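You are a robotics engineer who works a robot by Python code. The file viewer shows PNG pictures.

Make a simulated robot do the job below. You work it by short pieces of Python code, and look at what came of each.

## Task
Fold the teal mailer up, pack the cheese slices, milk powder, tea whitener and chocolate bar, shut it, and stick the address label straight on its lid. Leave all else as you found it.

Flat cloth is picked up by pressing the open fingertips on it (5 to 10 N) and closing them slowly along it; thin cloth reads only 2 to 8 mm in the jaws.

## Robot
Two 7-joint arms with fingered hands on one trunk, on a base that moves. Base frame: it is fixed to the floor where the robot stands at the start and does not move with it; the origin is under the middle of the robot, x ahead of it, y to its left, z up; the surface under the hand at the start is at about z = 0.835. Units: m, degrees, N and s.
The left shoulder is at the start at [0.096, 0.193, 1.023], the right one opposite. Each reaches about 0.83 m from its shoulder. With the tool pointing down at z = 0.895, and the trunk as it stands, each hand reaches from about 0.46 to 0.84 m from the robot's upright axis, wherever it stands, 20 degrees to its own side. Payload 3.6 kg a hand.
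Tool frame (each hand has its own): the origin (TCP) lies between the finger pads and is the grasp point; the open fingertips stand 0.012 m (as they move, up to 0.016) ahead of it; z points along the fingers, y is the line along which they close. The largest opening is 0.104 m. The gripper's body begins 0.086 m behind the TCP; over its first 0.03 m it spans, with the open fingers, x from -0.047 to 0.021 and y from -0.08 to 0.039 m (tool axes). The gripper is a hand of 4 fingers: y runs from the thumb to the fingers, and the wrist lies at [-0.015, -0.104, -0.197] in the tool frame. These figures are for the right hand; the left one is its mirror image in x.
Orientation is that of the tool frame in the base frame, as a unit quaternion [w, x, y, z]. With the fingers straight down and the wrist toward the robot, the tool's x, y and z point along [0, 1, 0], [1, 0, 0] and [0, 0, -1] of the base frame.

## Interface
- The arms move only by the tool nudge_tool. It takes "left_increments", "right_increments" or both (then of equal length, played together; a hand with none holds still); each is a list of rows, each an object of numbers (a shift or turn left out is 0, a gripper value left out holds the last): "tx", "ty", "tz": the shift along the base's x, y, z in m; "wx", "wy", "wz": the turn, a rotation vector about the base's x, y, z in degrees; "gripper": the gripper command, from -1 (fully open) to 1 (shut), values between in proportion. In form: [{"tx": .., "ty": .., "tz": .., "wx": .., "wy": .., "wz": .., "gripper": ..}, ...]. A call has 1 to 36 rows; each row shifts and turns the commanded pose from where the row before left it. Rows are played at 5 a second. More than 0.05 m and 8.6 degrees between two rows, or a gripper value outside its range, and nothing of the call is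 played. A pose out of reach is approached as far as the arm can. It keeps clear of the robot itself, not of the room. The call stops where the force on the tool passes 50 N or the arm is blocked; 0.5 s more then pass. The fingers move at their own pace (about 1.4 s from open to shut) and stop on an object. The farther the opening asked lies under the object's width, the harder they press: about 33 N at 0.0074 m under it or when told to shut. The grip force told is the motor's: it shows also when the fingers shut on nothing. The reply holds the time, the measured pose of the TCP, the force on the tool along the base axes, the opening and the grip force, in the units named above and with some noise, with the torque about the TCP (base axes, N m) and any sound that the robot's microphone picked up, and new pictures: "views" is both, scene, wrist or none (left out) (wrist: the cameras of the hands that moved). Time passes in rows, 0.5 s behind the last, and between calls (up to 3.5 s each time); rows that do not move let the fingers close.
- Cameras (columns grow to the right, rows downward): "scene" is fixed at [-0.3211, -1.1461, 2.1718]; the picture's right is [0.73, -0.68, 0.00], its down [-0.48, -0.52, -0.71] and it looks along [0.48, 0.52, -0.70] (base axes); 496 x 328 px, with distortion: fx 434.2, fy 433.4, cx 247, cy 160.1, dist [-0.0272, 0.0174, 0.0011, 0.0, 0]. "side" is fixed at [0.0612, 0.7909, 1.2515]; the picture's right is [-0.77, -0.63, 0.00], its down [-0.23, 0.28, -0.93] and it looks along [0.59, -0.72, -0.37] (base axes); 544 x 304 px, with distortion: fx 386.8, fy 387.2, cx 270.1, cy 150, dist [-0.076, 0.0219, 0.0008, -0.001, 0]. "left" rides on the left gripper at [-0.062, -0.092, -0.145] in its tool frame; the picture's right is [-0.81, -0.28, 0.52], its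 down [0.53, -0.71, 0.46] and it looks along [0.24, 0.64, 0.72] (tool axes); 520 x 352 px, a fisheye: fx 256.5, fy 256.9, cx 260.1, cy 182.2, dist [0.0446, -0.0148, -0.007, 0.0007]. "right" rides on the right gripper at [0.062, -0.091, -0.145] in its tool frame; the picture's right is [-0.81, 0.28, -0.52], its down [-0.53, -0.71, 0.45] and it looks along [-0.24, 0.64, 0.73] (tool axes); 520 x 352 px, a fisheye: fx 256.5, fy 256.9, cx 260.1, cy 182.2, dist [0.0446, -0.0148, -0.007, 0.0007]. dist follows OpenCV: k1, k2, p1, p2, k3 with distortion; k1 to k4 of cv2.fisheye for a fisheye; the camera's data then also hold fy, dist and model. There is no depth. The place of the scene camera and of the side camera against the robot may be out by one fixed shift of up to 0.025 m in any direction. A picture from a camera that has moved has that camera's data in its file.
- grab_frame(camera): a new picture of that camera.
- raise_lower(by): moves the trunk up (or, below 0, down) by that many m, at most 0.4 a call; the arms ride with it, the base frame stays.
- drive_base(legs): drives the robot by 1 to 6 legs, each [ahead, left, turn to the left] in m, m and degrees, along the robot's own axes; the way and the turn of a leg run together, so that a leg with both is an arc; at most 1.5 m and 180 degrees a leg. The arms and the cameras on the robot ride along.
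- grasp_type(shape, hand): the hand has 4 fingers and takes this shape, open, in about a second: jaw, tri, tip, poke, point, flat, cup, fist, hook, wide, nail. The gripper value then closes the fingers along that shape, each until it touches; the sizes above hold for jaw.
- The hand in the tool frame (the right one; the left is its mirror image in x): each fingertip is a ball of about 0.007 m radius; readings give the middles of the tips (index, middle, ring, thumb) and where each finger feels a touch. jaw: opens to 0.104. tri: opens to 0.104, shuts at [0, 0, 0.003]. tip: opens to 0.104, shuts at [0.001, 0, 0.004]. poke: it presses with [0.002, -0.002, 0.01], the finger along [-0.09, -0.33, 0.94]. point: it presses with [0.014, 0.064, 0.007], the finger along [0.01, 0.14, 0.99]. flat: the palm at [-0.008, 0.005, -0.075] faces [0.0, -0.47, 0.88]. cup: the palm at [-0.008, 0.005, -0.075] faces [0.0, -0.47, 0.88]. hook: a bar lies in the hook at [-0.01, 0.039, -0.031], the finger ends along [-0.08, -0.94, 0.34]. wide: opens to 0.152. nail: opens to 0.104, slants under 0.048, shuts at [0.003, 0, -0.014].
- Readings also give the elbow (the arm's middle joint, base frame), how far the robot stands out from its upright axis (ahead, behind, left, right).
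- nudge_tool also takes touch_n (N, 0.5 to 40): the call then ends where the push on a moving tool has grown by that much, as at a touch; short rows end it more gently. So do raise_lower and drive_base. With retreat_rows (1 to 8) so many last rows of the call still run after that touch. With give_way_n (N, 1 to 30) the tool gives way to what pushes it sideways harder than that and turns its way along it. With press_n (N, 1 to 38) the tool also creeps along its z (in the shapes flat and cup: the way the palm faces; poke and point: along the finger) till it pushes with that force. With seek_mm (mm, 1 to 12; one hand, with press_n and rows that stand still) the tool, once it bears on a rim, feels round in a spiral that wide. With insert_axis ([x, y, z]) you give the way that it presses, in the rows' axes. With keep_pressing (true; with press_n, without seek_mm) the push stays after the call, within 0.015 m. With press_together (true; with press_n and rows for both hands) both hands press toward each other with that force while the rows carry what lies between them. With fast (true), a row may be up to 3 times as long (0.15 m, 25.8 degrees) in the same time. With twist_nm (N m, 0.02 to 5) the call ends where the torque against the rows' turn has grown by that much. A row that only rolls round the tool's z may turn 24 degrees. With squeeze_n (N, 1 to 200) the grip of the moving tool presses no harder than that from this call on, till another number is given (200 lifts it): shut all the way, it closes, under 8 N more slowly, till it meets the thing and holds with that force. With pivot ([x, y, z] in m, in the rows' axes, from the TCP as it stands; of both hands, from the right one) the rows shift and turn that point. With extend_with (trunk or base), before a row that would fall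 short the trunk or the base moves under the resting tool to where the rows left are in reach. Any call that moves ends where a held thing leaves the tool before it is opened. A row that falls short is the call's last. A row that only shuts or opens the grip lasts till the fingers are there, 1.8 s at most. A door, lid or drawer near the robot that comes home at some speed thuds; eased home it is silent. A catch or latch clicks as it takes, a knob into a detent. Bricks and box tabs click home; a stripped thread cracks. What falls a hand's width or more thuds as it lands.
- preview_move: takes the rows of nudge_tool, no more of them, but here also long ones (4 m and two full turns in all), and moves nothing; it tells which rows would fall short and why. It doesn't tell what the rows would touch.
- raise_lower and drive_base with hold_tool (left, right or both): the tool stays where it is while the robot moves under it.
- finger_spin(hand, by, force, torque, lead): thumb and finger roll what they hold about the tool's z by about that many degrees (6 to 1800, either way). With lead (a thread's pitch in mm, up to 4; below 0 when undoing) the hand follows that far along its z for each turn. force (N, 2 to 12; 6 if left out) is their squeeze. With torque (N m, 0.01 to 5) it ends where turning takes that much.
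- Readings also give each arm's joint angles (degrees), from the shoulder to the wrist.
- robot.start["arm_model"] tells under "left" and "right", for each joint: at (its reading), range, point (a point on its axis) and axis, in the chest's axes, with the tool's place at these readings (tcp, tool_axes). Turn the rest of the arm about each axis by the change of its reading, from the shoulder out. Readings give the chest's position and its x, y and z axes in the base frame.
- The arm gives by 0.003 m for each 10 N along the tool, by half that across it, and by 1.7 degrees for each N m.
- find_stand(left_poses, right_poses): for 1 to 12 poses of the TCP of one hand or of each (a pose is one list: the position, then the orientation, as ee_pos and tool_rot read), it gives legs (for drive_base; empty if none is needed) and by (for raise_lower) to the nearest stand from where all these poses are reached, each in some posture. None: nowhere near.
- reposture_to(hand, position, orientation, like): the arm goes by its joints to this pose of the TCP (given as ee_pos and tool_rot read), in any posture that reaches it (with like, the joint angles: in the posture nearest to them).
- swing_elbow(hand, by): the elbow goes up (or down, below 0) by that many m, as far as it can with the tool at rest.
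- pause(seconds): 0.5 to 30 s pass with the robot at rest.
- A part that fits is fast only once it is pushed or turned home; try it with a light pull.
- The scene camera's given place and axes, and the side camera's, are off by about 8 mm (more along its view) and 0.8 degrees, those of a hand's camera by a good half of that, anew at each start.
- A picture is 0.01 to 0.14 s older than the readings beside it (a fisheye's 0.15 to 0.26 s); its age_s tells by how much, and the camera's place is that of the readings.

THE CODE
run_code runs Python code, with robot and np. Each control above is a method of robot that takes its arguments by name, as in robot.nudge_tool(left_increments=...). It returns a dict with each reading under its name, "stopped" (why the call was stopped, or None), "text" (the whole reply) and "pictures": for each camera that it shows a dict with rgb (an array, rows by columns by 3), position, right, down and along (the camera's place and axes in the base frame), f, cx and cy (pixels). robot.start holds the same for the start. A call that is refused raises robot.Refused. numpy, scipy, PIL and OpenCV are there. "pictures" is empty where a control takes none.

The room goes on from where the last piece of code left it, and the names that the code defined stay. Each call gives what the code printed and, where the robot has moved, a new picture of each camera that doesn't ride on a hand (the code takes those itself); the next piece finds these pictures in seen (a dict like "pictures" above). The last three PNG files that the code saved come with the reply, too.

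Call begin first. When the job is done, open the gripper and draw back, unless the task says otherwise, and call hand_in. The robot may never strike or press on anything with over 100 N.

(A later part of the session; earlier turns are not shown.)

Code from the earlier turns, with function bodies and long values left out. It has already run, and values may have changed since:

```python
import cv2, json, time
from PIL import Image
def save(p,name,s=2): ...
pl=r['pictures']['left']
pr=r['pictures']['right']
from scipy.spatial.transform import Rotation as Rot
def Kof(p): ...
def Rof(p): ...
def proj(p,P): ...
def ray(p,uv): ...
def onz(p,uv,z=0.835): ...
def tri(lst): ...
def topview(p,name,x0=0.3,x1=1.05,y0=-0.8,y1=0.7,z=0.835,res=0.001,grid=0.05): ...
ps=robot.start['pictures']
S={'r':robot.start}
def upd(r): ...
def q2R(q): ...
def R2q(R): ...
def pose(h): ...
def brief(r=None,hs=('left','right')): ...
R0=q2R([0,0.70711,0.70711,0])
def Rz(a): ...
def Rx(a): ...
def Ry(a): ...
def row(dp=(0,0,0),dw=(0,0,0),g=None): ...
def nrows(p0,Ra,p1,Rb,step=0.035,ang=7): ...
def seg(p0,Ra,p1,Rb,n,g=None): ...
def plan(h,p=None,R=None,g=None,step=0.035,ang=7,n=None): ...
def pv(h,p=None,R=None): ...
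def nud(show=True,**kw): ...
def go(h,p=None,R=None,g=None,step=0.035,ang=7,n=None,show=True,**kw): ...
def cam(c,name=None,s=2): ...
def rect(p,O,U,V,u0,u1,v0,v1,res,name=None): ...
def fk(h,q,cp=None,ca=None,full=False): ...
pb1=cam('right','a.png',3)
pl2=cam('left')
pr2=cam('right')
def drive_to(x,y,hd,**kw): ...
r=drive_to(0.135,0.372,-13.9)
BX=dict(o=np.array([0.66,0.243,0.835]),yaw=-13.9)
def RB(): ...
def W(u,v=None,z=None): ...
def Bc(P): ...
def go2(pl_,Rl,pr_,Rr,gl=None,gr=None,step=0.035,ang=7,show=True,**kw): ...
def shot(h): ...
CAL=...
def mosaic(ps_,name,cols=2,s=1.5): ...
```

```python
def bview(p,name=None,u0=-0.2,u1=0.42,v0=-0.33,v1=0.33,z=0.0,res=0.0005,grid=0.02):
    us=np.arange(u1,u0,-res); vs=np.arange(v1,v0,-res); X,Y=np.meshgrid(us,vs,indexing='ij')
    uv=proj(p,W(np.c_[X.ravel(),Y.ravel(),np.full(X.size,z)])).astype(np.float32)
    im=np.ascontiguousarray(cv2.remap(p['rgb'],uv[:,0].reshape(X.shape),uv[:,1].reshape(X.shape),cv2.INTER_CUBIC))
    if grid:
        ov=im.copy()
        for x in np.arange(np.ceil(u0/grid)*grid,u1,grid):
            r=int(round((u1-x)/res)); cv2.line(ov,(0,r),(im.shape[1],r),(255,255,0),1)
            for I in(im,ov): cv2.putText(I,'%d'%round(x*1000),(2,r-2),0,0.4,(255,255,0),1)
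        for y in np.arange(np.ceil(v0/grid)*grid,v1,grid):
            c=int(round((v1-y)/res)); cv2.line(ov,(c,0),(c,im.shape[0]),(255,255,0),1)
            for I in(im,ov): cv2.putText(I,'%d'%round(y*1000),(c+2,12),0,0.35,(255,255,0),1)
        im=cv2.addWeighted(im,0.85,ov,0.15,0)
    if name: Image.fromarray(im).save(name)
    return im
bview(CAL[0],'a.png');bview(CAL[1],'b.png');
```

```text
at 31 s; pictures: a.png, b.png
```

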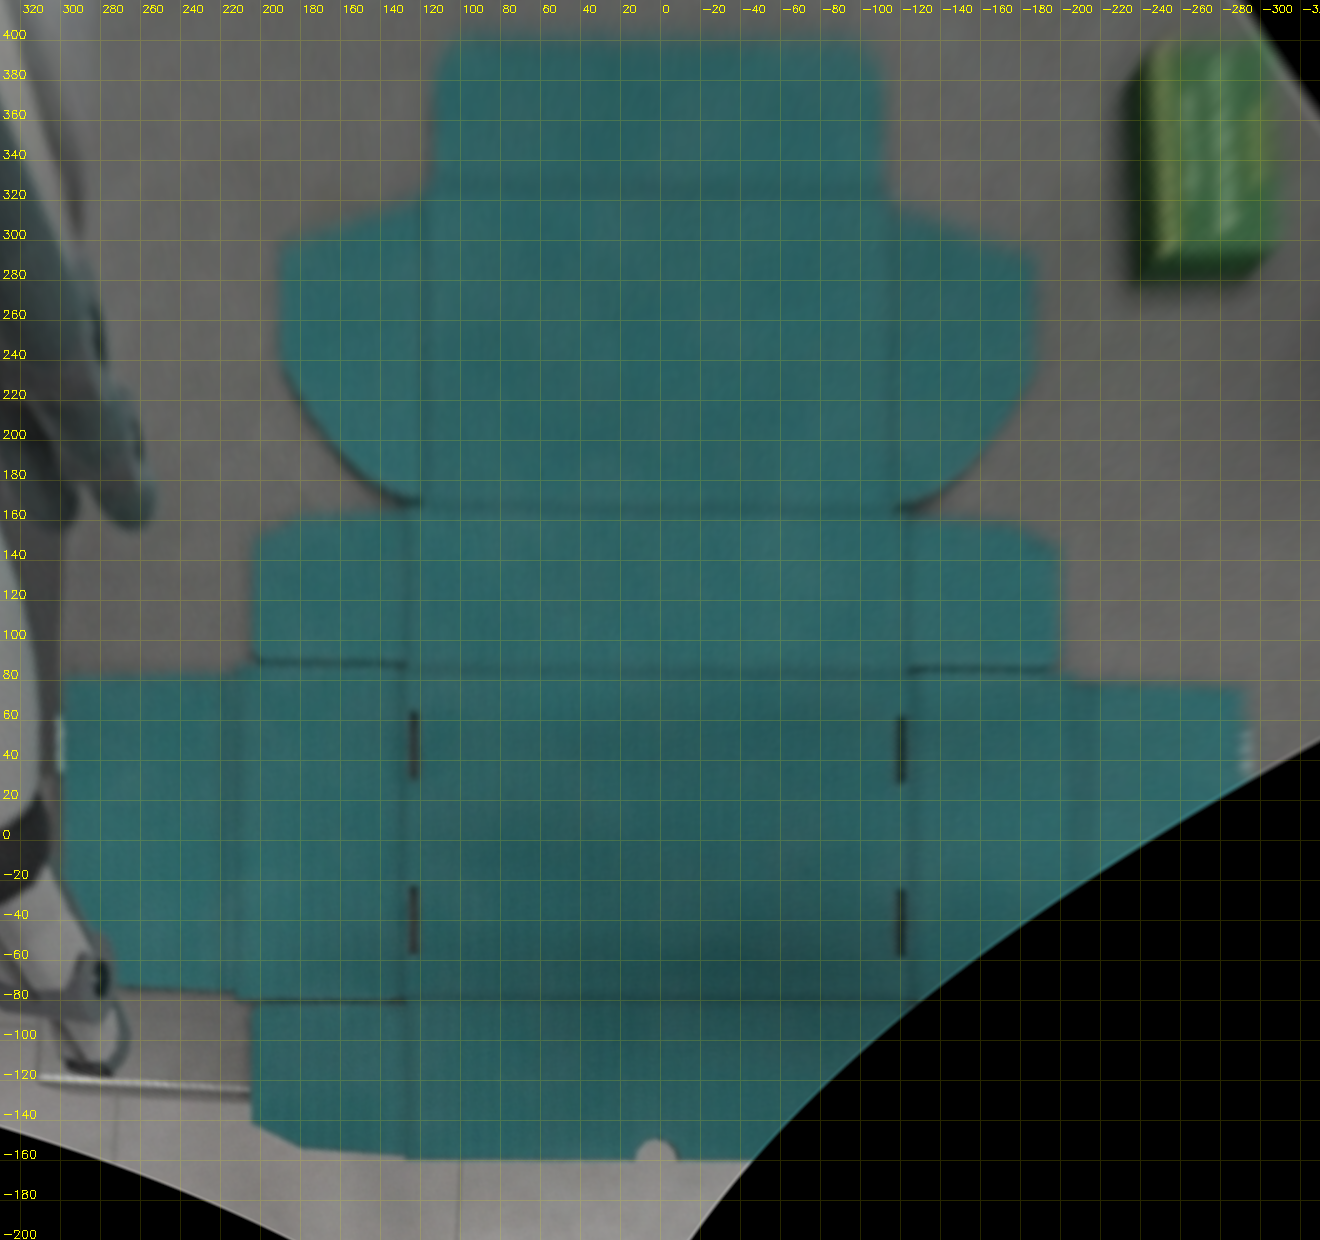

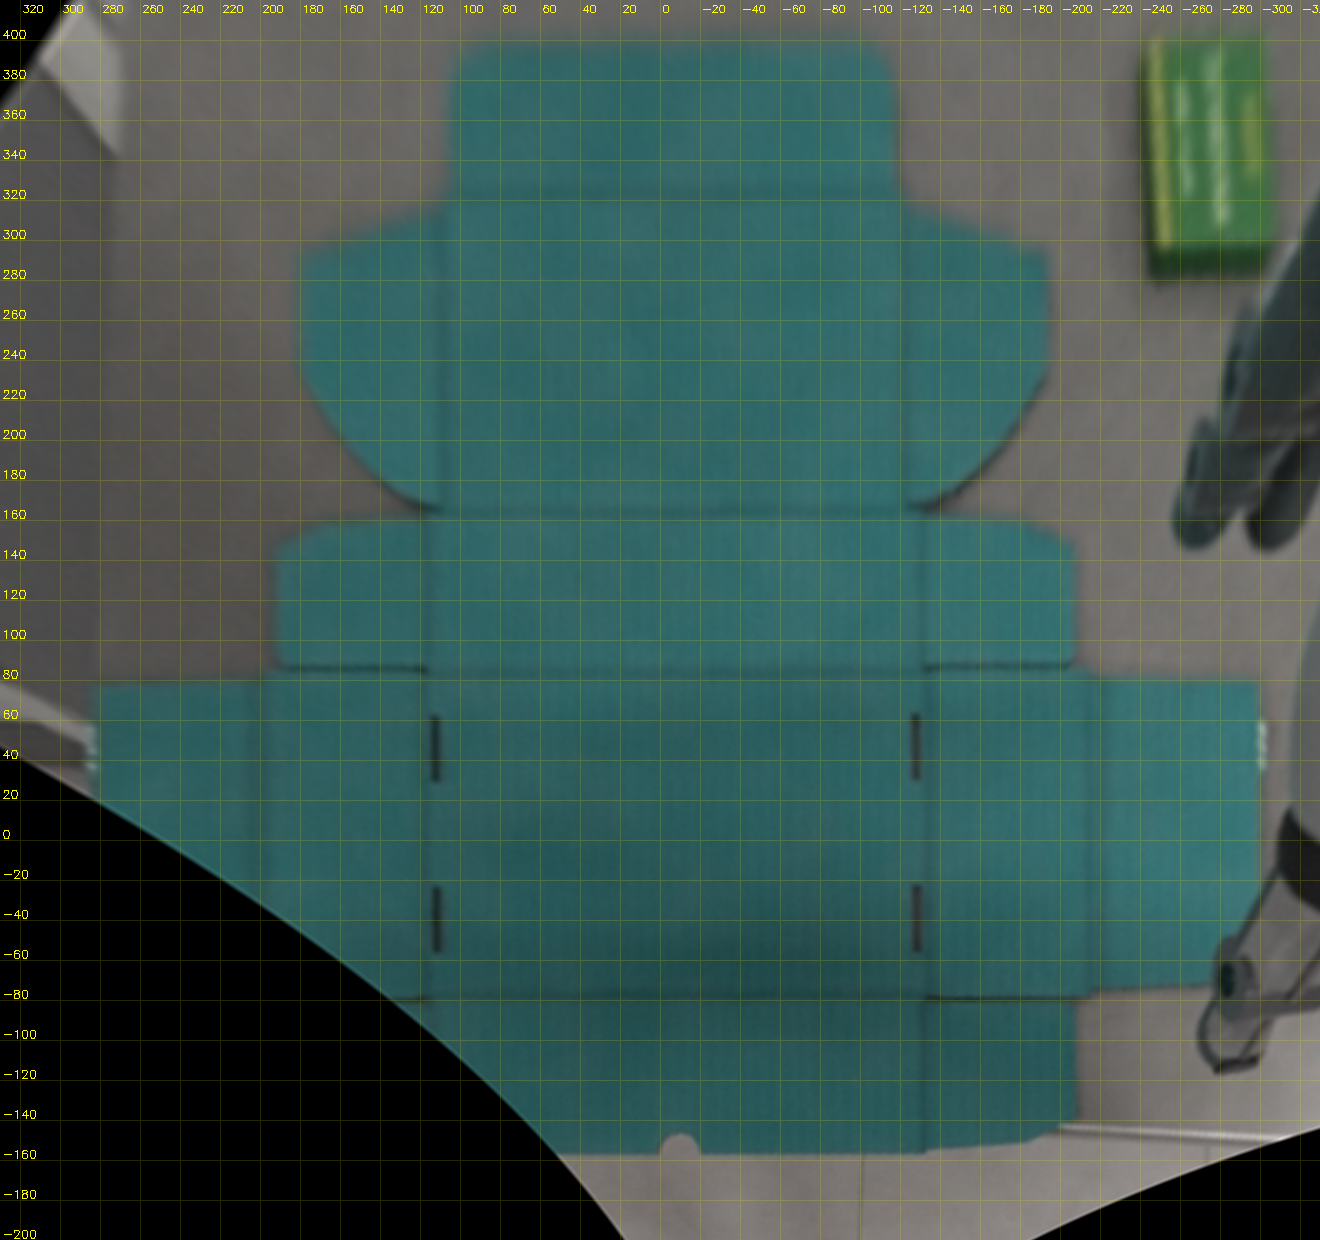

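```python
for (a,ya,pa),(b,yb,pb) in [(((-0.04,0.14,0.16),35,0),((-0.04,-0.14,0.16),-35,0)),(((-0.10,0.17,0.10),0,-25),((-0.10,-0.17,0.10),0,-25)),(((-0.06,0.22,0.26),-10,10),((-0.06,-0.22,0.26),10,10))]:
    go2(W(a),RB()*Rz(ya)*Ry(pa)*R0,W(b),RB()*Rz(yb)*Ry(pb)*R0)
    CAL+= [shot('left'),shot('right')]
mosaic(CAL[6:],'a.png',s=1.2)
for p in CAL[:4]:
    P,R=p['tp']; print(R.inv().apply(p['position']-P),R.inv().apply(Rof(p)).ravel())
```

```text
t 32.2 stopped: None
  left [0.6571 0.3876 0.9957] F [-0.6, -0.2, -0.4] T [-0.02, 0.01, 0.03] w 0.1035 gf 0.0 J [86.6, 35.5, -64.1, 116.6, 35.2, -115.2, 93.7]
  right [0.5866 0.1178 0.9955] F [0.6, 0.3, -0.1] T [0.0, -0.01, 0.02] w 0.1037 gf 0.0 J [98.7, 38.1, -79.1, 117.3, -135.7, 108.9, -75.5]
   | left joints allow a turn about the tool's z of: [250.0, -80.0]
   | right joints allow a turn about the tool's z of: [270.0, -80.0]
t 36.0 stopped: None
  left [0.611  0.4271 0.9456] F [0.6, -1.5, 0.9] T [0.04, 0.06, 0.01] w 0.1036 gf 0.0 J [75.0, 60.5, -82.7, 140.4, -0.7, -83.1, 90.0]
  right [0.539  0.1042 0.9519] F [0.3, 0.0, 1.4] T [-0.01, 0.06, 0.0] w 0.1037 gf 0.1 J [133.8, 39.1, -143.7, 138.9, -164.1, 81.4, -47.6]
   | right hand out of reach, approached as far as the arm can: row 6 (row 6: joint 5 at its end (1 is at the shoulder); short by 0.01 m and 5.0 degrees)
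   | left joints allow a turn about the tool's z of: [300.0, -30.0]
   | right joints allow a turn about the tool's z of: [290.0, 0.0]
t 38.7 stopped: None
  left [0.6563 0.4703 1.0977] F [0.0, -0.7, -0.1] T [0.02, 0.0, -0.02] w 0.1036 gf 0.1 J [106.4, 60.7, -65.0, 114.4, 76.9, -88.8, 40.8]
  right [0.55   0.042  1.0954] F [0.1, -0.4, 1.0] T [0.05, -0.01, -0.04] w 0.1037 gf 0.0 J [148.1, 60.1, -116.9, 114.8, -91.3, 66.6, -135.7]
   | left joints allow a turn about the tool's z of: [150.0, -160.0]
   | right joints allow a turn about the tool's z of: [160.0, -20.0]
[-0.0605 -0.0925 -0.1427] [-0.8096 -0.2743  0.5189  0.5335 -0.7126  0.4557  0.2448  0.6457  0.7233]
[ 0.0612 -0.0925 -0.1444] [-0.8094  0.2754 -0.5187 -0.5342 -0.7123  0.4553 -0.2442  0.6456  0.7236]
[-0.0627 -0.0913 -0.145 ] [-0.8097 -0.2756  0.5181  0.534  -0.7122  0.4555  0.2434  0.6455  0.724 ]
[ 0.0619 -0.093  -0.1436] [-0.8103  0.275  -0.5174 -0.5328 -0.7133  0.4553 -0.2438  0.6446  0.7245]
at 40 s; pictures: scene, side, a.png
```

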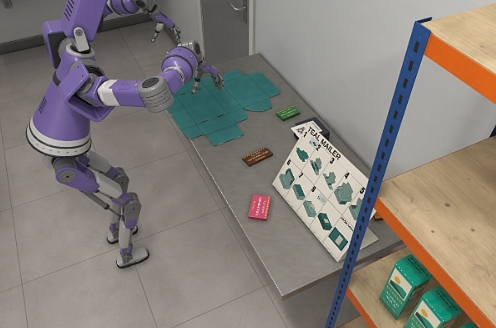

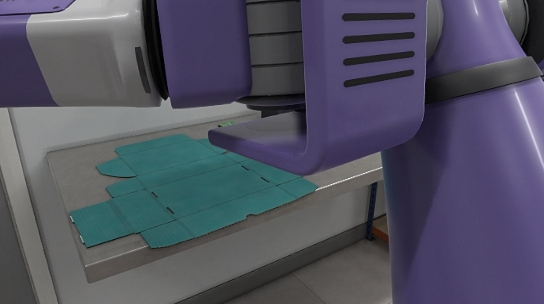

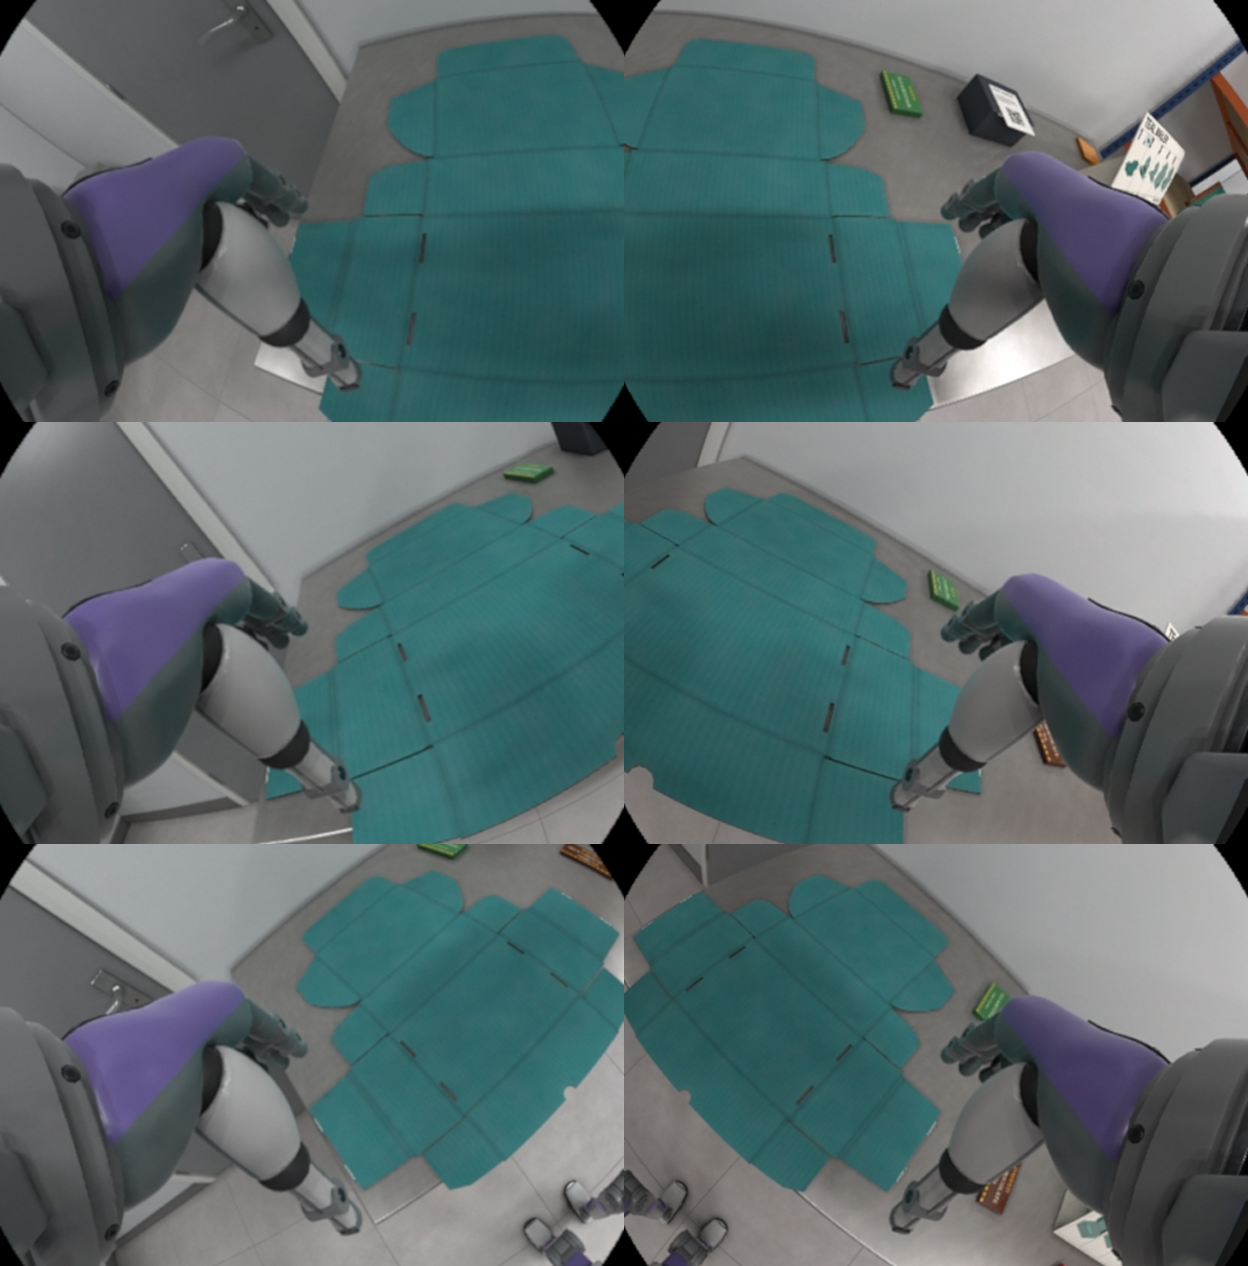

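```python
from scipy.optimize import least_squares
for p,h in((pl,'left'),(pr,'right'),(pl2,'left'),(pr2,'right')): p['hand']=h
ps['scene']['hand']='scene'; ps['side']['hand']='side'
sd2=cam('side'); 
VIEWS=CAL+[pl,pr,pl2,pr2,ps['scene'],ps['side']]
CORR={k:np.zeros(6) for k in('left','right','scene','side')}
def cor(p,c=None,h=None):
    c=CORR[h or p['hand']] if c is None else c
    R=Rof(p); q=dict(p); q['position']=p['position']+c[:3]@R; Rn=Rot.from_rotvec(c[3:]).as_matrix()@R
    q['right'],q['down'],q['along']=Rn; return q
def patch(p,c,half,z,res=0.0005):
    t=np.arange(-half,half+1e-9,res); X,Y=np.meshgrid(c[0]-t,c[1]-t,indexing='ij')
    uv=proj(p,W(np.c_[X.ravel(),Y.ravel(),np.full(X.size,z)])).astype(np.float32)
    H,Wd=p['rgb'].shape[:2]
    ok=(uv[:,0]>1).all() and (uv[:,0]<Wd-2).all() and (uv[:,1]>1).all() and (uv[:,1]<H-2).all()
    return cv2.remap(p['rgb'].astype(np.float32),uv[:,0].reshape(X.shape),uv[:,1].reshape(X.shape),cv2.INTER_CUBIC),ok
FE=[]
for s in(1,-1):
    FE+=[(0.045,s*0.122),(-0.04,s*0.122),(-0.08,s*0.205),(0.083,s*0.205),(0.165,s*0.12),(0.148,s*0.2),(0.295,s*0.188),(0.32,s*0.117),(0.395,s*0.108),(-0.143,s*0.2),(0.08,s*0.295),(-0.074,s*0.295)]
FE.append((-0.153,0))
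def match(z,srch):
    obs=[]
    for j,f in enumerate(FE):
        ref=cor(CAL[10] if f[1]>=0 else CAL[11]); T,ok=patch(ref,f,0.022,z)
        if not ok: continue
        for i,p in enumerate(VIEWS):
            q=cor(p); sr=srch*(2.5 if p['hand'] in('scene','side') else 1)
            I,ok=patch(q,f,0.022+sr,z)
            if not ok: continue
            m=cv2.matchTemplate(I,T,cv2.TM_CCOEFF_NORMED); _,mx,_,(cx,cy)=cv2.minMaxLoc(m); n=m.shape[0]//2
            if mx<(0.8 if abs(f[1])==0.122 else 0.9) or min(cx,cy)==0 or max(cx,cy)==m.shape[0]-1: continue
            obs.append((i,j,proj(q,W(f[0]-(cy-n)*0.0005,f[1]-(cx-n)*0.0005,z))[0]))
    return obs
names=list(CORR); zz=0.0
for it,sr in enumerate((0.016,0.006,0.004)):
    obs=match(zz,sr)
    def res(x):
        C={k:x[6*a:6*a+6] for a,k in enumerate(names)}; z=x[24]; F=x[25:].reshape(-1,2); Q=[cor(p,C[p['hand']]) for p in VIEWS]
        Pw=W(np.c_[F,np.full(len(F),z)]); UV=[proj(q,Pw) for q in Q]
        r=[UV[i][j]-uv for i,j,uv in obs]
        pri=np.concatenate([C[k]/np.array([.004]*3+[.007]*3 if k in('left','right') else [.02]*3+[.014]*3)*0.5 for k in names])
        return np.r_[np.concatenate(r),pri,(F-np.array(FE)).ravel()*5]
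    x0=np.r_[np.concatenate([CORR[k] for k in names]),zz,np.array(FE).ravel()]
    so=least_squares(res,x0,loss='soft_l1',f_scale=0.7,x_scale=0.01); x=so.x
    for a,k in enumerate(names): CORR[k]=x[6*a:6*a+6]
    zz=x[24]; rr=so.fun[:2*len(obs)]
    print(len(obs),np.median(abs(rr)),rr.std(),zz,CORR,np.bincount([o[0] for o in obs]))
bview(cor(CAL[10]),'a.png',z=zz);bview(cor(CAL[11]),'b.png',z=zz);
```

```text
233 0.2564153298986369 0.4082852740987511 -0.00032979008881874695 {'left': array([ 0.0019,  0.0022,  0.0011, -0.0032, -0.004 ,  0.0074]), 'right': array([ 0.0011, -0.0048, -0.0073,  0.0085,  0.0032, -0.0004]), 'scene': array([-0., -0.,  0., -0.,  0., -0.]), 'side': array([ 0.0178,  0.0072,  0.0045, -0.0019, -0.0035,  0.0006])} [16 15 16 17  7  7  8 10 14 13 22 20 15 13 19 10  0 11]
244 0.24394296598103438 0.3881959594241257 -0.00024359323945593144 {'left': array([ 0.0019,  0.0025,  0.0012, -0.0034, -0.0046,  0.0081]), 'right': array([ 0.001 , -0.0047, -0.0072,  0.0083,  0.0031, -0.0004]), 'scene': array([ 0., -0.,  0.,  0., -0.,  0.]), 'side': array([ 0.0182,  0.0065,  0.0035, -0.0014, -0.0034,  0.0012])} [19 17 16 18  8  8  8 10 14 14 22 21 14 16 18 10  0 11]
243 0.2352969115858059 0.38603569760977546 -0.0004097562104566261 {'left': array([ 0.0019,  0.0025,  0.0014, -0.0034, -0.0045,  0.0082]), 'right': array([ 0.0007, -0.0048, -0.0072,  0.0083,  0.0028, -0.0004]), 'scene': array([-0.,  0., -0., -0., -0., -0.]), 'side': array([ 0.0179,  0.0069,  0.0039, -0.0016, -0.0035,  0.0009])} [19 17 16 18  8  8  8 10 13 14 22 21 14 16 18 10  0 11]
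at 40 s; pictures: a.png, b.png
```

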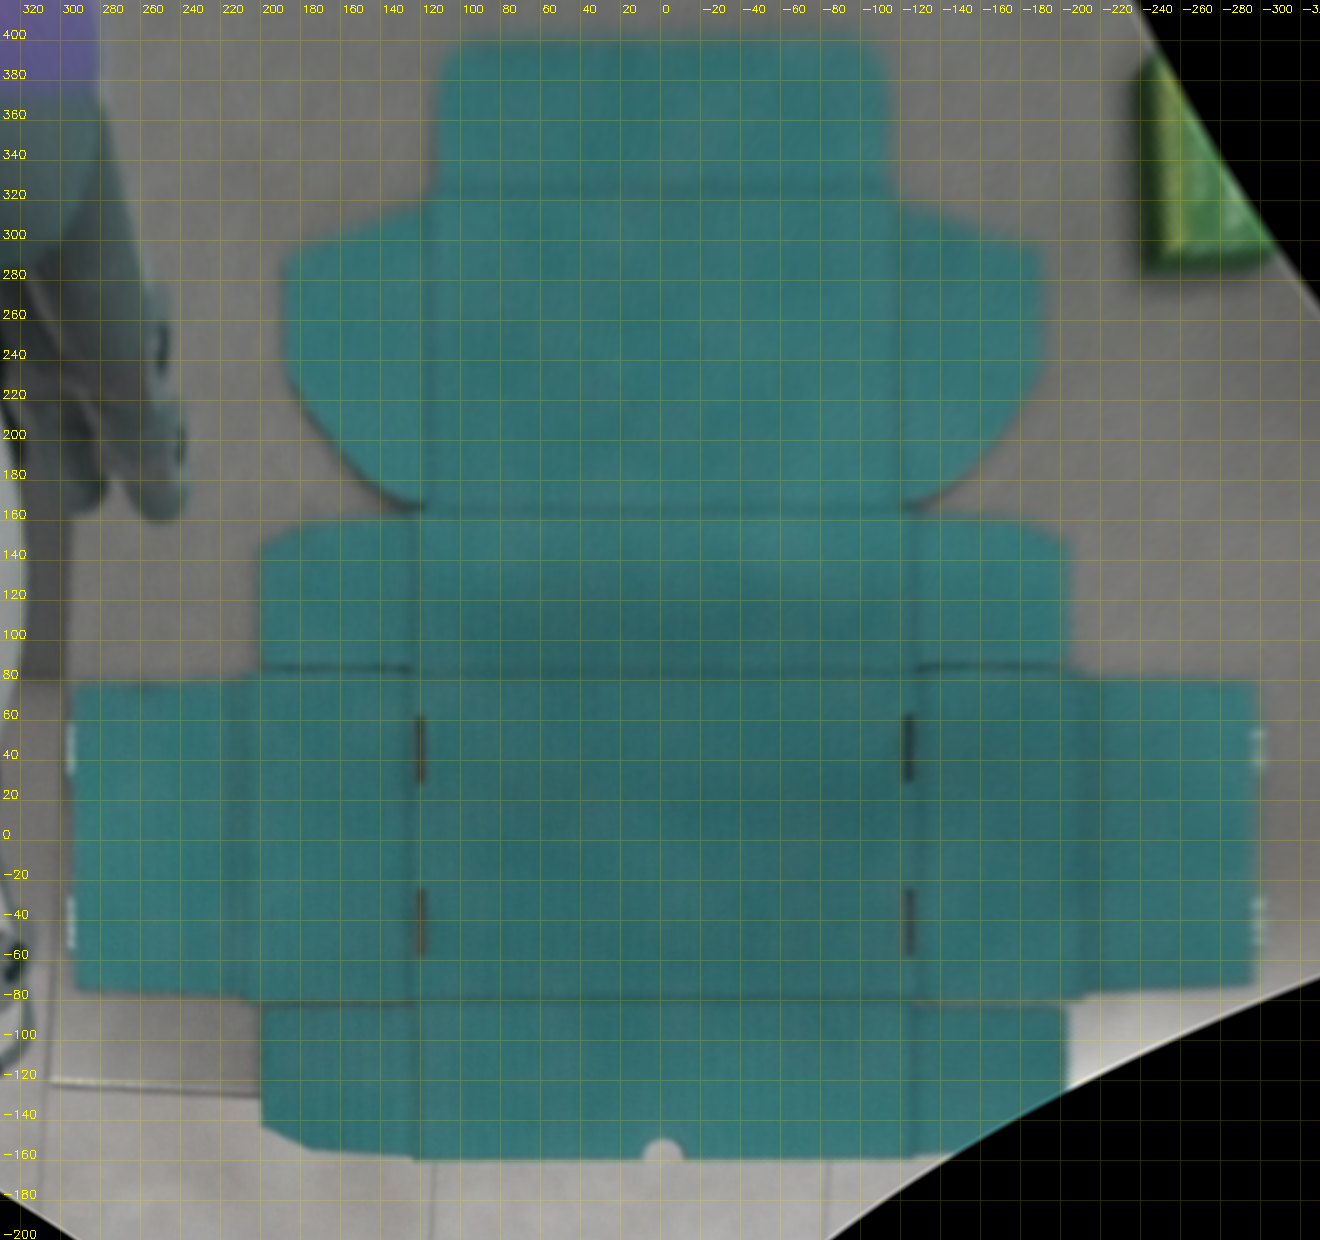

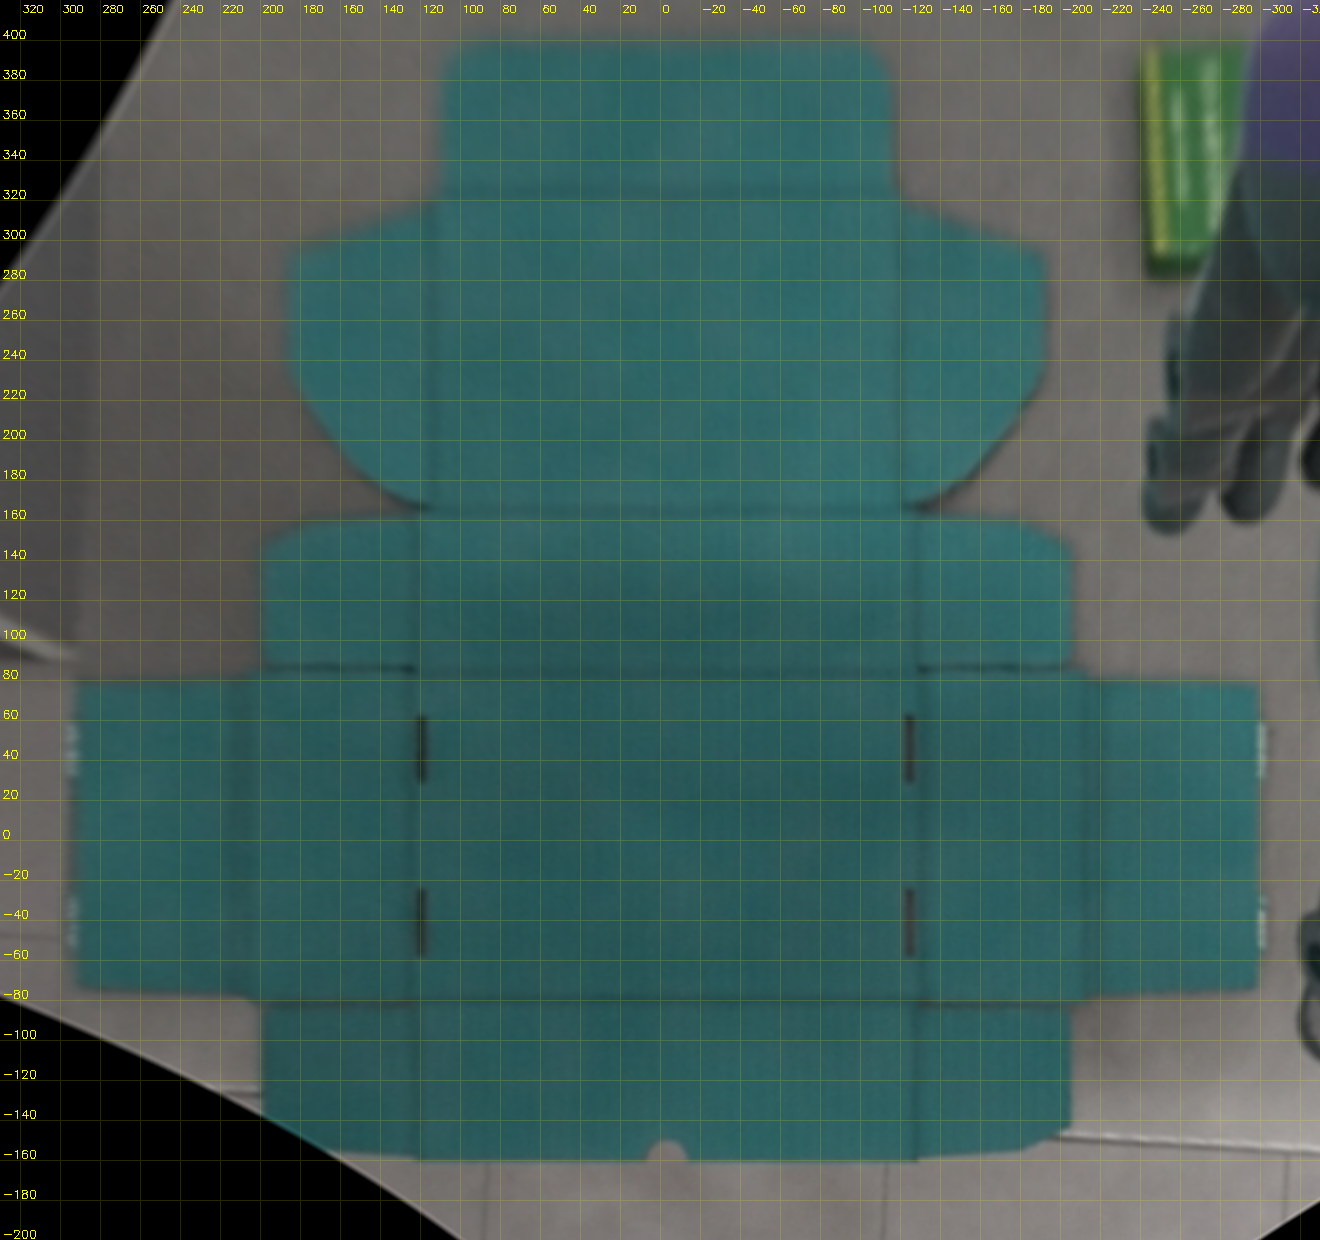

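```python
BX['o']=W(0.003,-0.0025,-0.0004); BX0=dict(o=BX['o'].copy(),yaw=BX['yaw'])
def shot(h,wait=0.5):
    if wait: upd(robot.pause(seconds=wait))
    p=cam(h); p['hand']=h; return cor(p)
def shape(h,s): return upd(robot.grasp_type(shape=s,hand=h))
def grip(h,g,show=False,**kw): return nud(show=show,**{h+'_increments':[row(g=g)]},**kw)
go2(W(-0.03,0.16,0.16),RB()*Rz(-45)*Ry(-35)*R0,W(0.02,-0.10,0.17),RB()*R0)
def toolview(p,h,x=0.0,res=0.0006):
    P,R=pose(h); im=rect(p,P+R.apply([x,0,0]),R.apply([0,-1,0]),R.apply([0,0,1]),-0.14,0.16,-0.24,0.04,res).copy(); ov=im.copy()
    for k in np.arange(-0.14,0.161,0.02):
        c=int(round((k+0.14)/res)); cv2.line(ov,(c,0),(c,im.shape[0]),(255,255,0),1); cv2.putText(im,'%d'%round(-k*1000),(c,10),0,0.3,(255,255,0),1)
    for k in np.arange(-0.24,0.041,0.02):
        c=int(round((k+0.24)/res)); cv2.line(ov,(0,c),(im.shape[1],c),(255,255,0),1); cv2.putText(im,'%d'%round(k*1000),(0,c),0,0.3,(255,255,0),1)
    return cv2.addWeighted(im,0.8,ov,0.2,0)
p=shot('left'); save(p,'a.png'); Image.fromarray(toolview(p,'right')).save('b.png')
```

```text
t 41.9 stopped: None
  left [0.6711 0.4022 0.9967] F [-0.7, 0.1, -0.9] T [0.02, -0.02, 0.02] w 0.1036 gf 0.1 J [84.9, 73.3, -81.1, 116.0, 86.2, -5.5, -11.7]
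  right [0.6571 0.1378 1.0054] F [0.3, 0.0, 0.0] T [0.01, -0.03, 0.02] w 0.1037 gf 0.1 J [132.0, 34.9, -117.8, 105.8, -118.3, 59.8, -97.3]
   | left joints allow a turn about the tool's z of: [0.0, 0.0]
   | right joints allow a turn about the tool's z of: [130.0, -40.0]
at 42 s; pictures: scene, side, a.png, b.png
```

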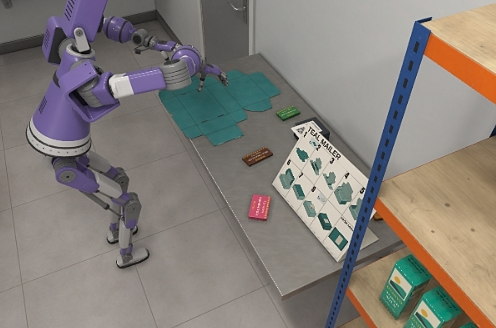

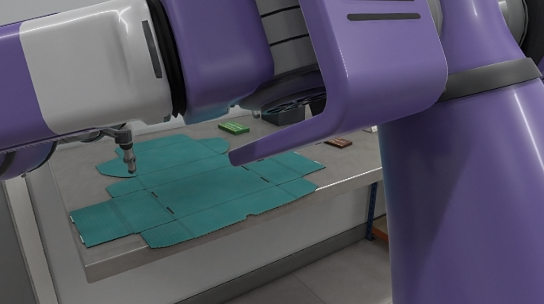

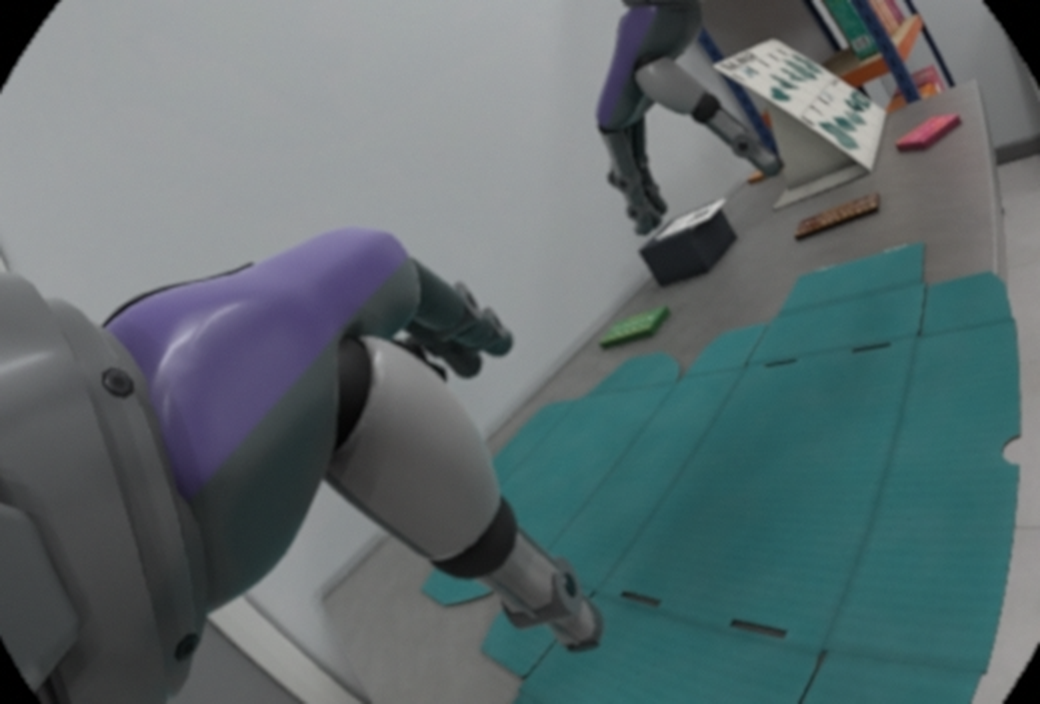

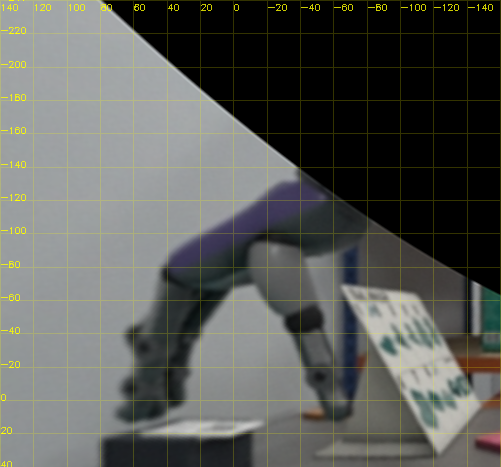

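```python
go2(W(-0.01,0.10,0.20),RB()*Rz(-50)*Ry(-42)*R0,W(0.02,-0.08,0.14),RB()*R0)
ims=[]
def lab(im,t): im=im.copy(); cv2.putText(im,t,(200,40),0,0.8,(255,0,0),2); return im
for sh,gs in [('jaw',(-1,1)),('point',(None,)),('poke',(None,)),('flat',(None,)),('hook',(None,)),('nail',(0.4,1)),('tip',(1,))]:
    shape('right',sh)
    for g in gs:
        if g is not None: grip('right',g)
        p=shot('left'); ims.append(lab(toolview(p,'right'),'%s %s'%(sh,g))); print(sh,g,S['right_grip_width'],S['right_fingertips'])
mosaic(ims[:6],'a.png',cols=3,s=1.1); mosaic(ims[6:],'b.png',cols=3,s=1.1)
shape('right','jaw');
```

```text
t 44.1 stopped: None
  left [0.6767 0.3399 1.0353] F [-0.9, 0.1, 0.6] T [0.03, 0.0, 0.02] w 0.1036 gf 0.0 J [82.9, 65.0, -74.3, 113.7, 98.2, -5.4, -24.7]
  right [0.6627 0.1572 0.9744] F [1.1, 0.1, -1.4] T [0.01, 0.0, -0.03] w 0.1037 gf 0.0 J [127.9, 31.2, -118.1, 103.9, -122.3, 59.4, -93.2]
   | left joints allow a turn about the tool's z of: [0.0, 0.0]
   | right joints allow a turn about the tool's z of: [130.0, -40.0]
jaw -1 0.1037 [[0.0064, 0.0585, 0.0034], [-0.011, 0.0581, 0.0034], [-0.0286, 0.0593, 0.0002], [-0.0005, -0.0594, 0.0022]]
jaw 1 0.0 [[0.0059, 0.0018, 0.003], [-0.0119, 0.001, 0.0025], [-0.0272, 0.0036, -0.0002], [-0.0029, 0.0011, -0.0004]]
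point None 0.0 [[0.0139, 0.0624, -0.0007], [-0.0101, -0.008, -0.0567], [-0.0247, -0.0101, -0.0628], [0.0185, 0.0319, -0.0272]]
poke None 0.0 [[0.0029, 0.0, 0.0031], [-0.0092, -0.0042, -0.0466], [-0.0256, -0.0069, -0.055], [0.0071, -0.0029, -0.0404]]
flat None 0.0001 [[0.0112, 0.0956, -0.0245], [-0.011, 0.1066, -0.0191], [-0.0336, 0.0981, -0.024], [0.0409, 0.0571, -0.0476]]
hook None 0.0398 [[0.0084, 0.033, -0.0158], [-0.0112, 0.0368, -0.0099], [-0.0284, 0.0305, -0.0161], [0.0501, 0.0471, -0.0423]]
nail 0.4 0.0306 [[0.0017, 0.0228, -0.0126], [-0.0095, -0.0034, -0.047], [-0.024, -0.0062, -0.055], [0.0022, -0.0241, -0.0154]]
nail 1 0.0 [[0.0058, 0.0031, -0.0143], [-0.0089, -0.0046, -0.0515], [-0.0253, -0.0069, -0.0598], [0.0009, -0.0055, -0.0155]]
tip 1 0.0 [[0.0063, -0.0217, -0.0089], [-0.0088, -0.0018, -0.0532], [-0.0256, -0.0067, -0.0612], [-0.006, 0.0109, -0.0065]]
at 70 s; pictures: scene, side, a.png, b.png
```

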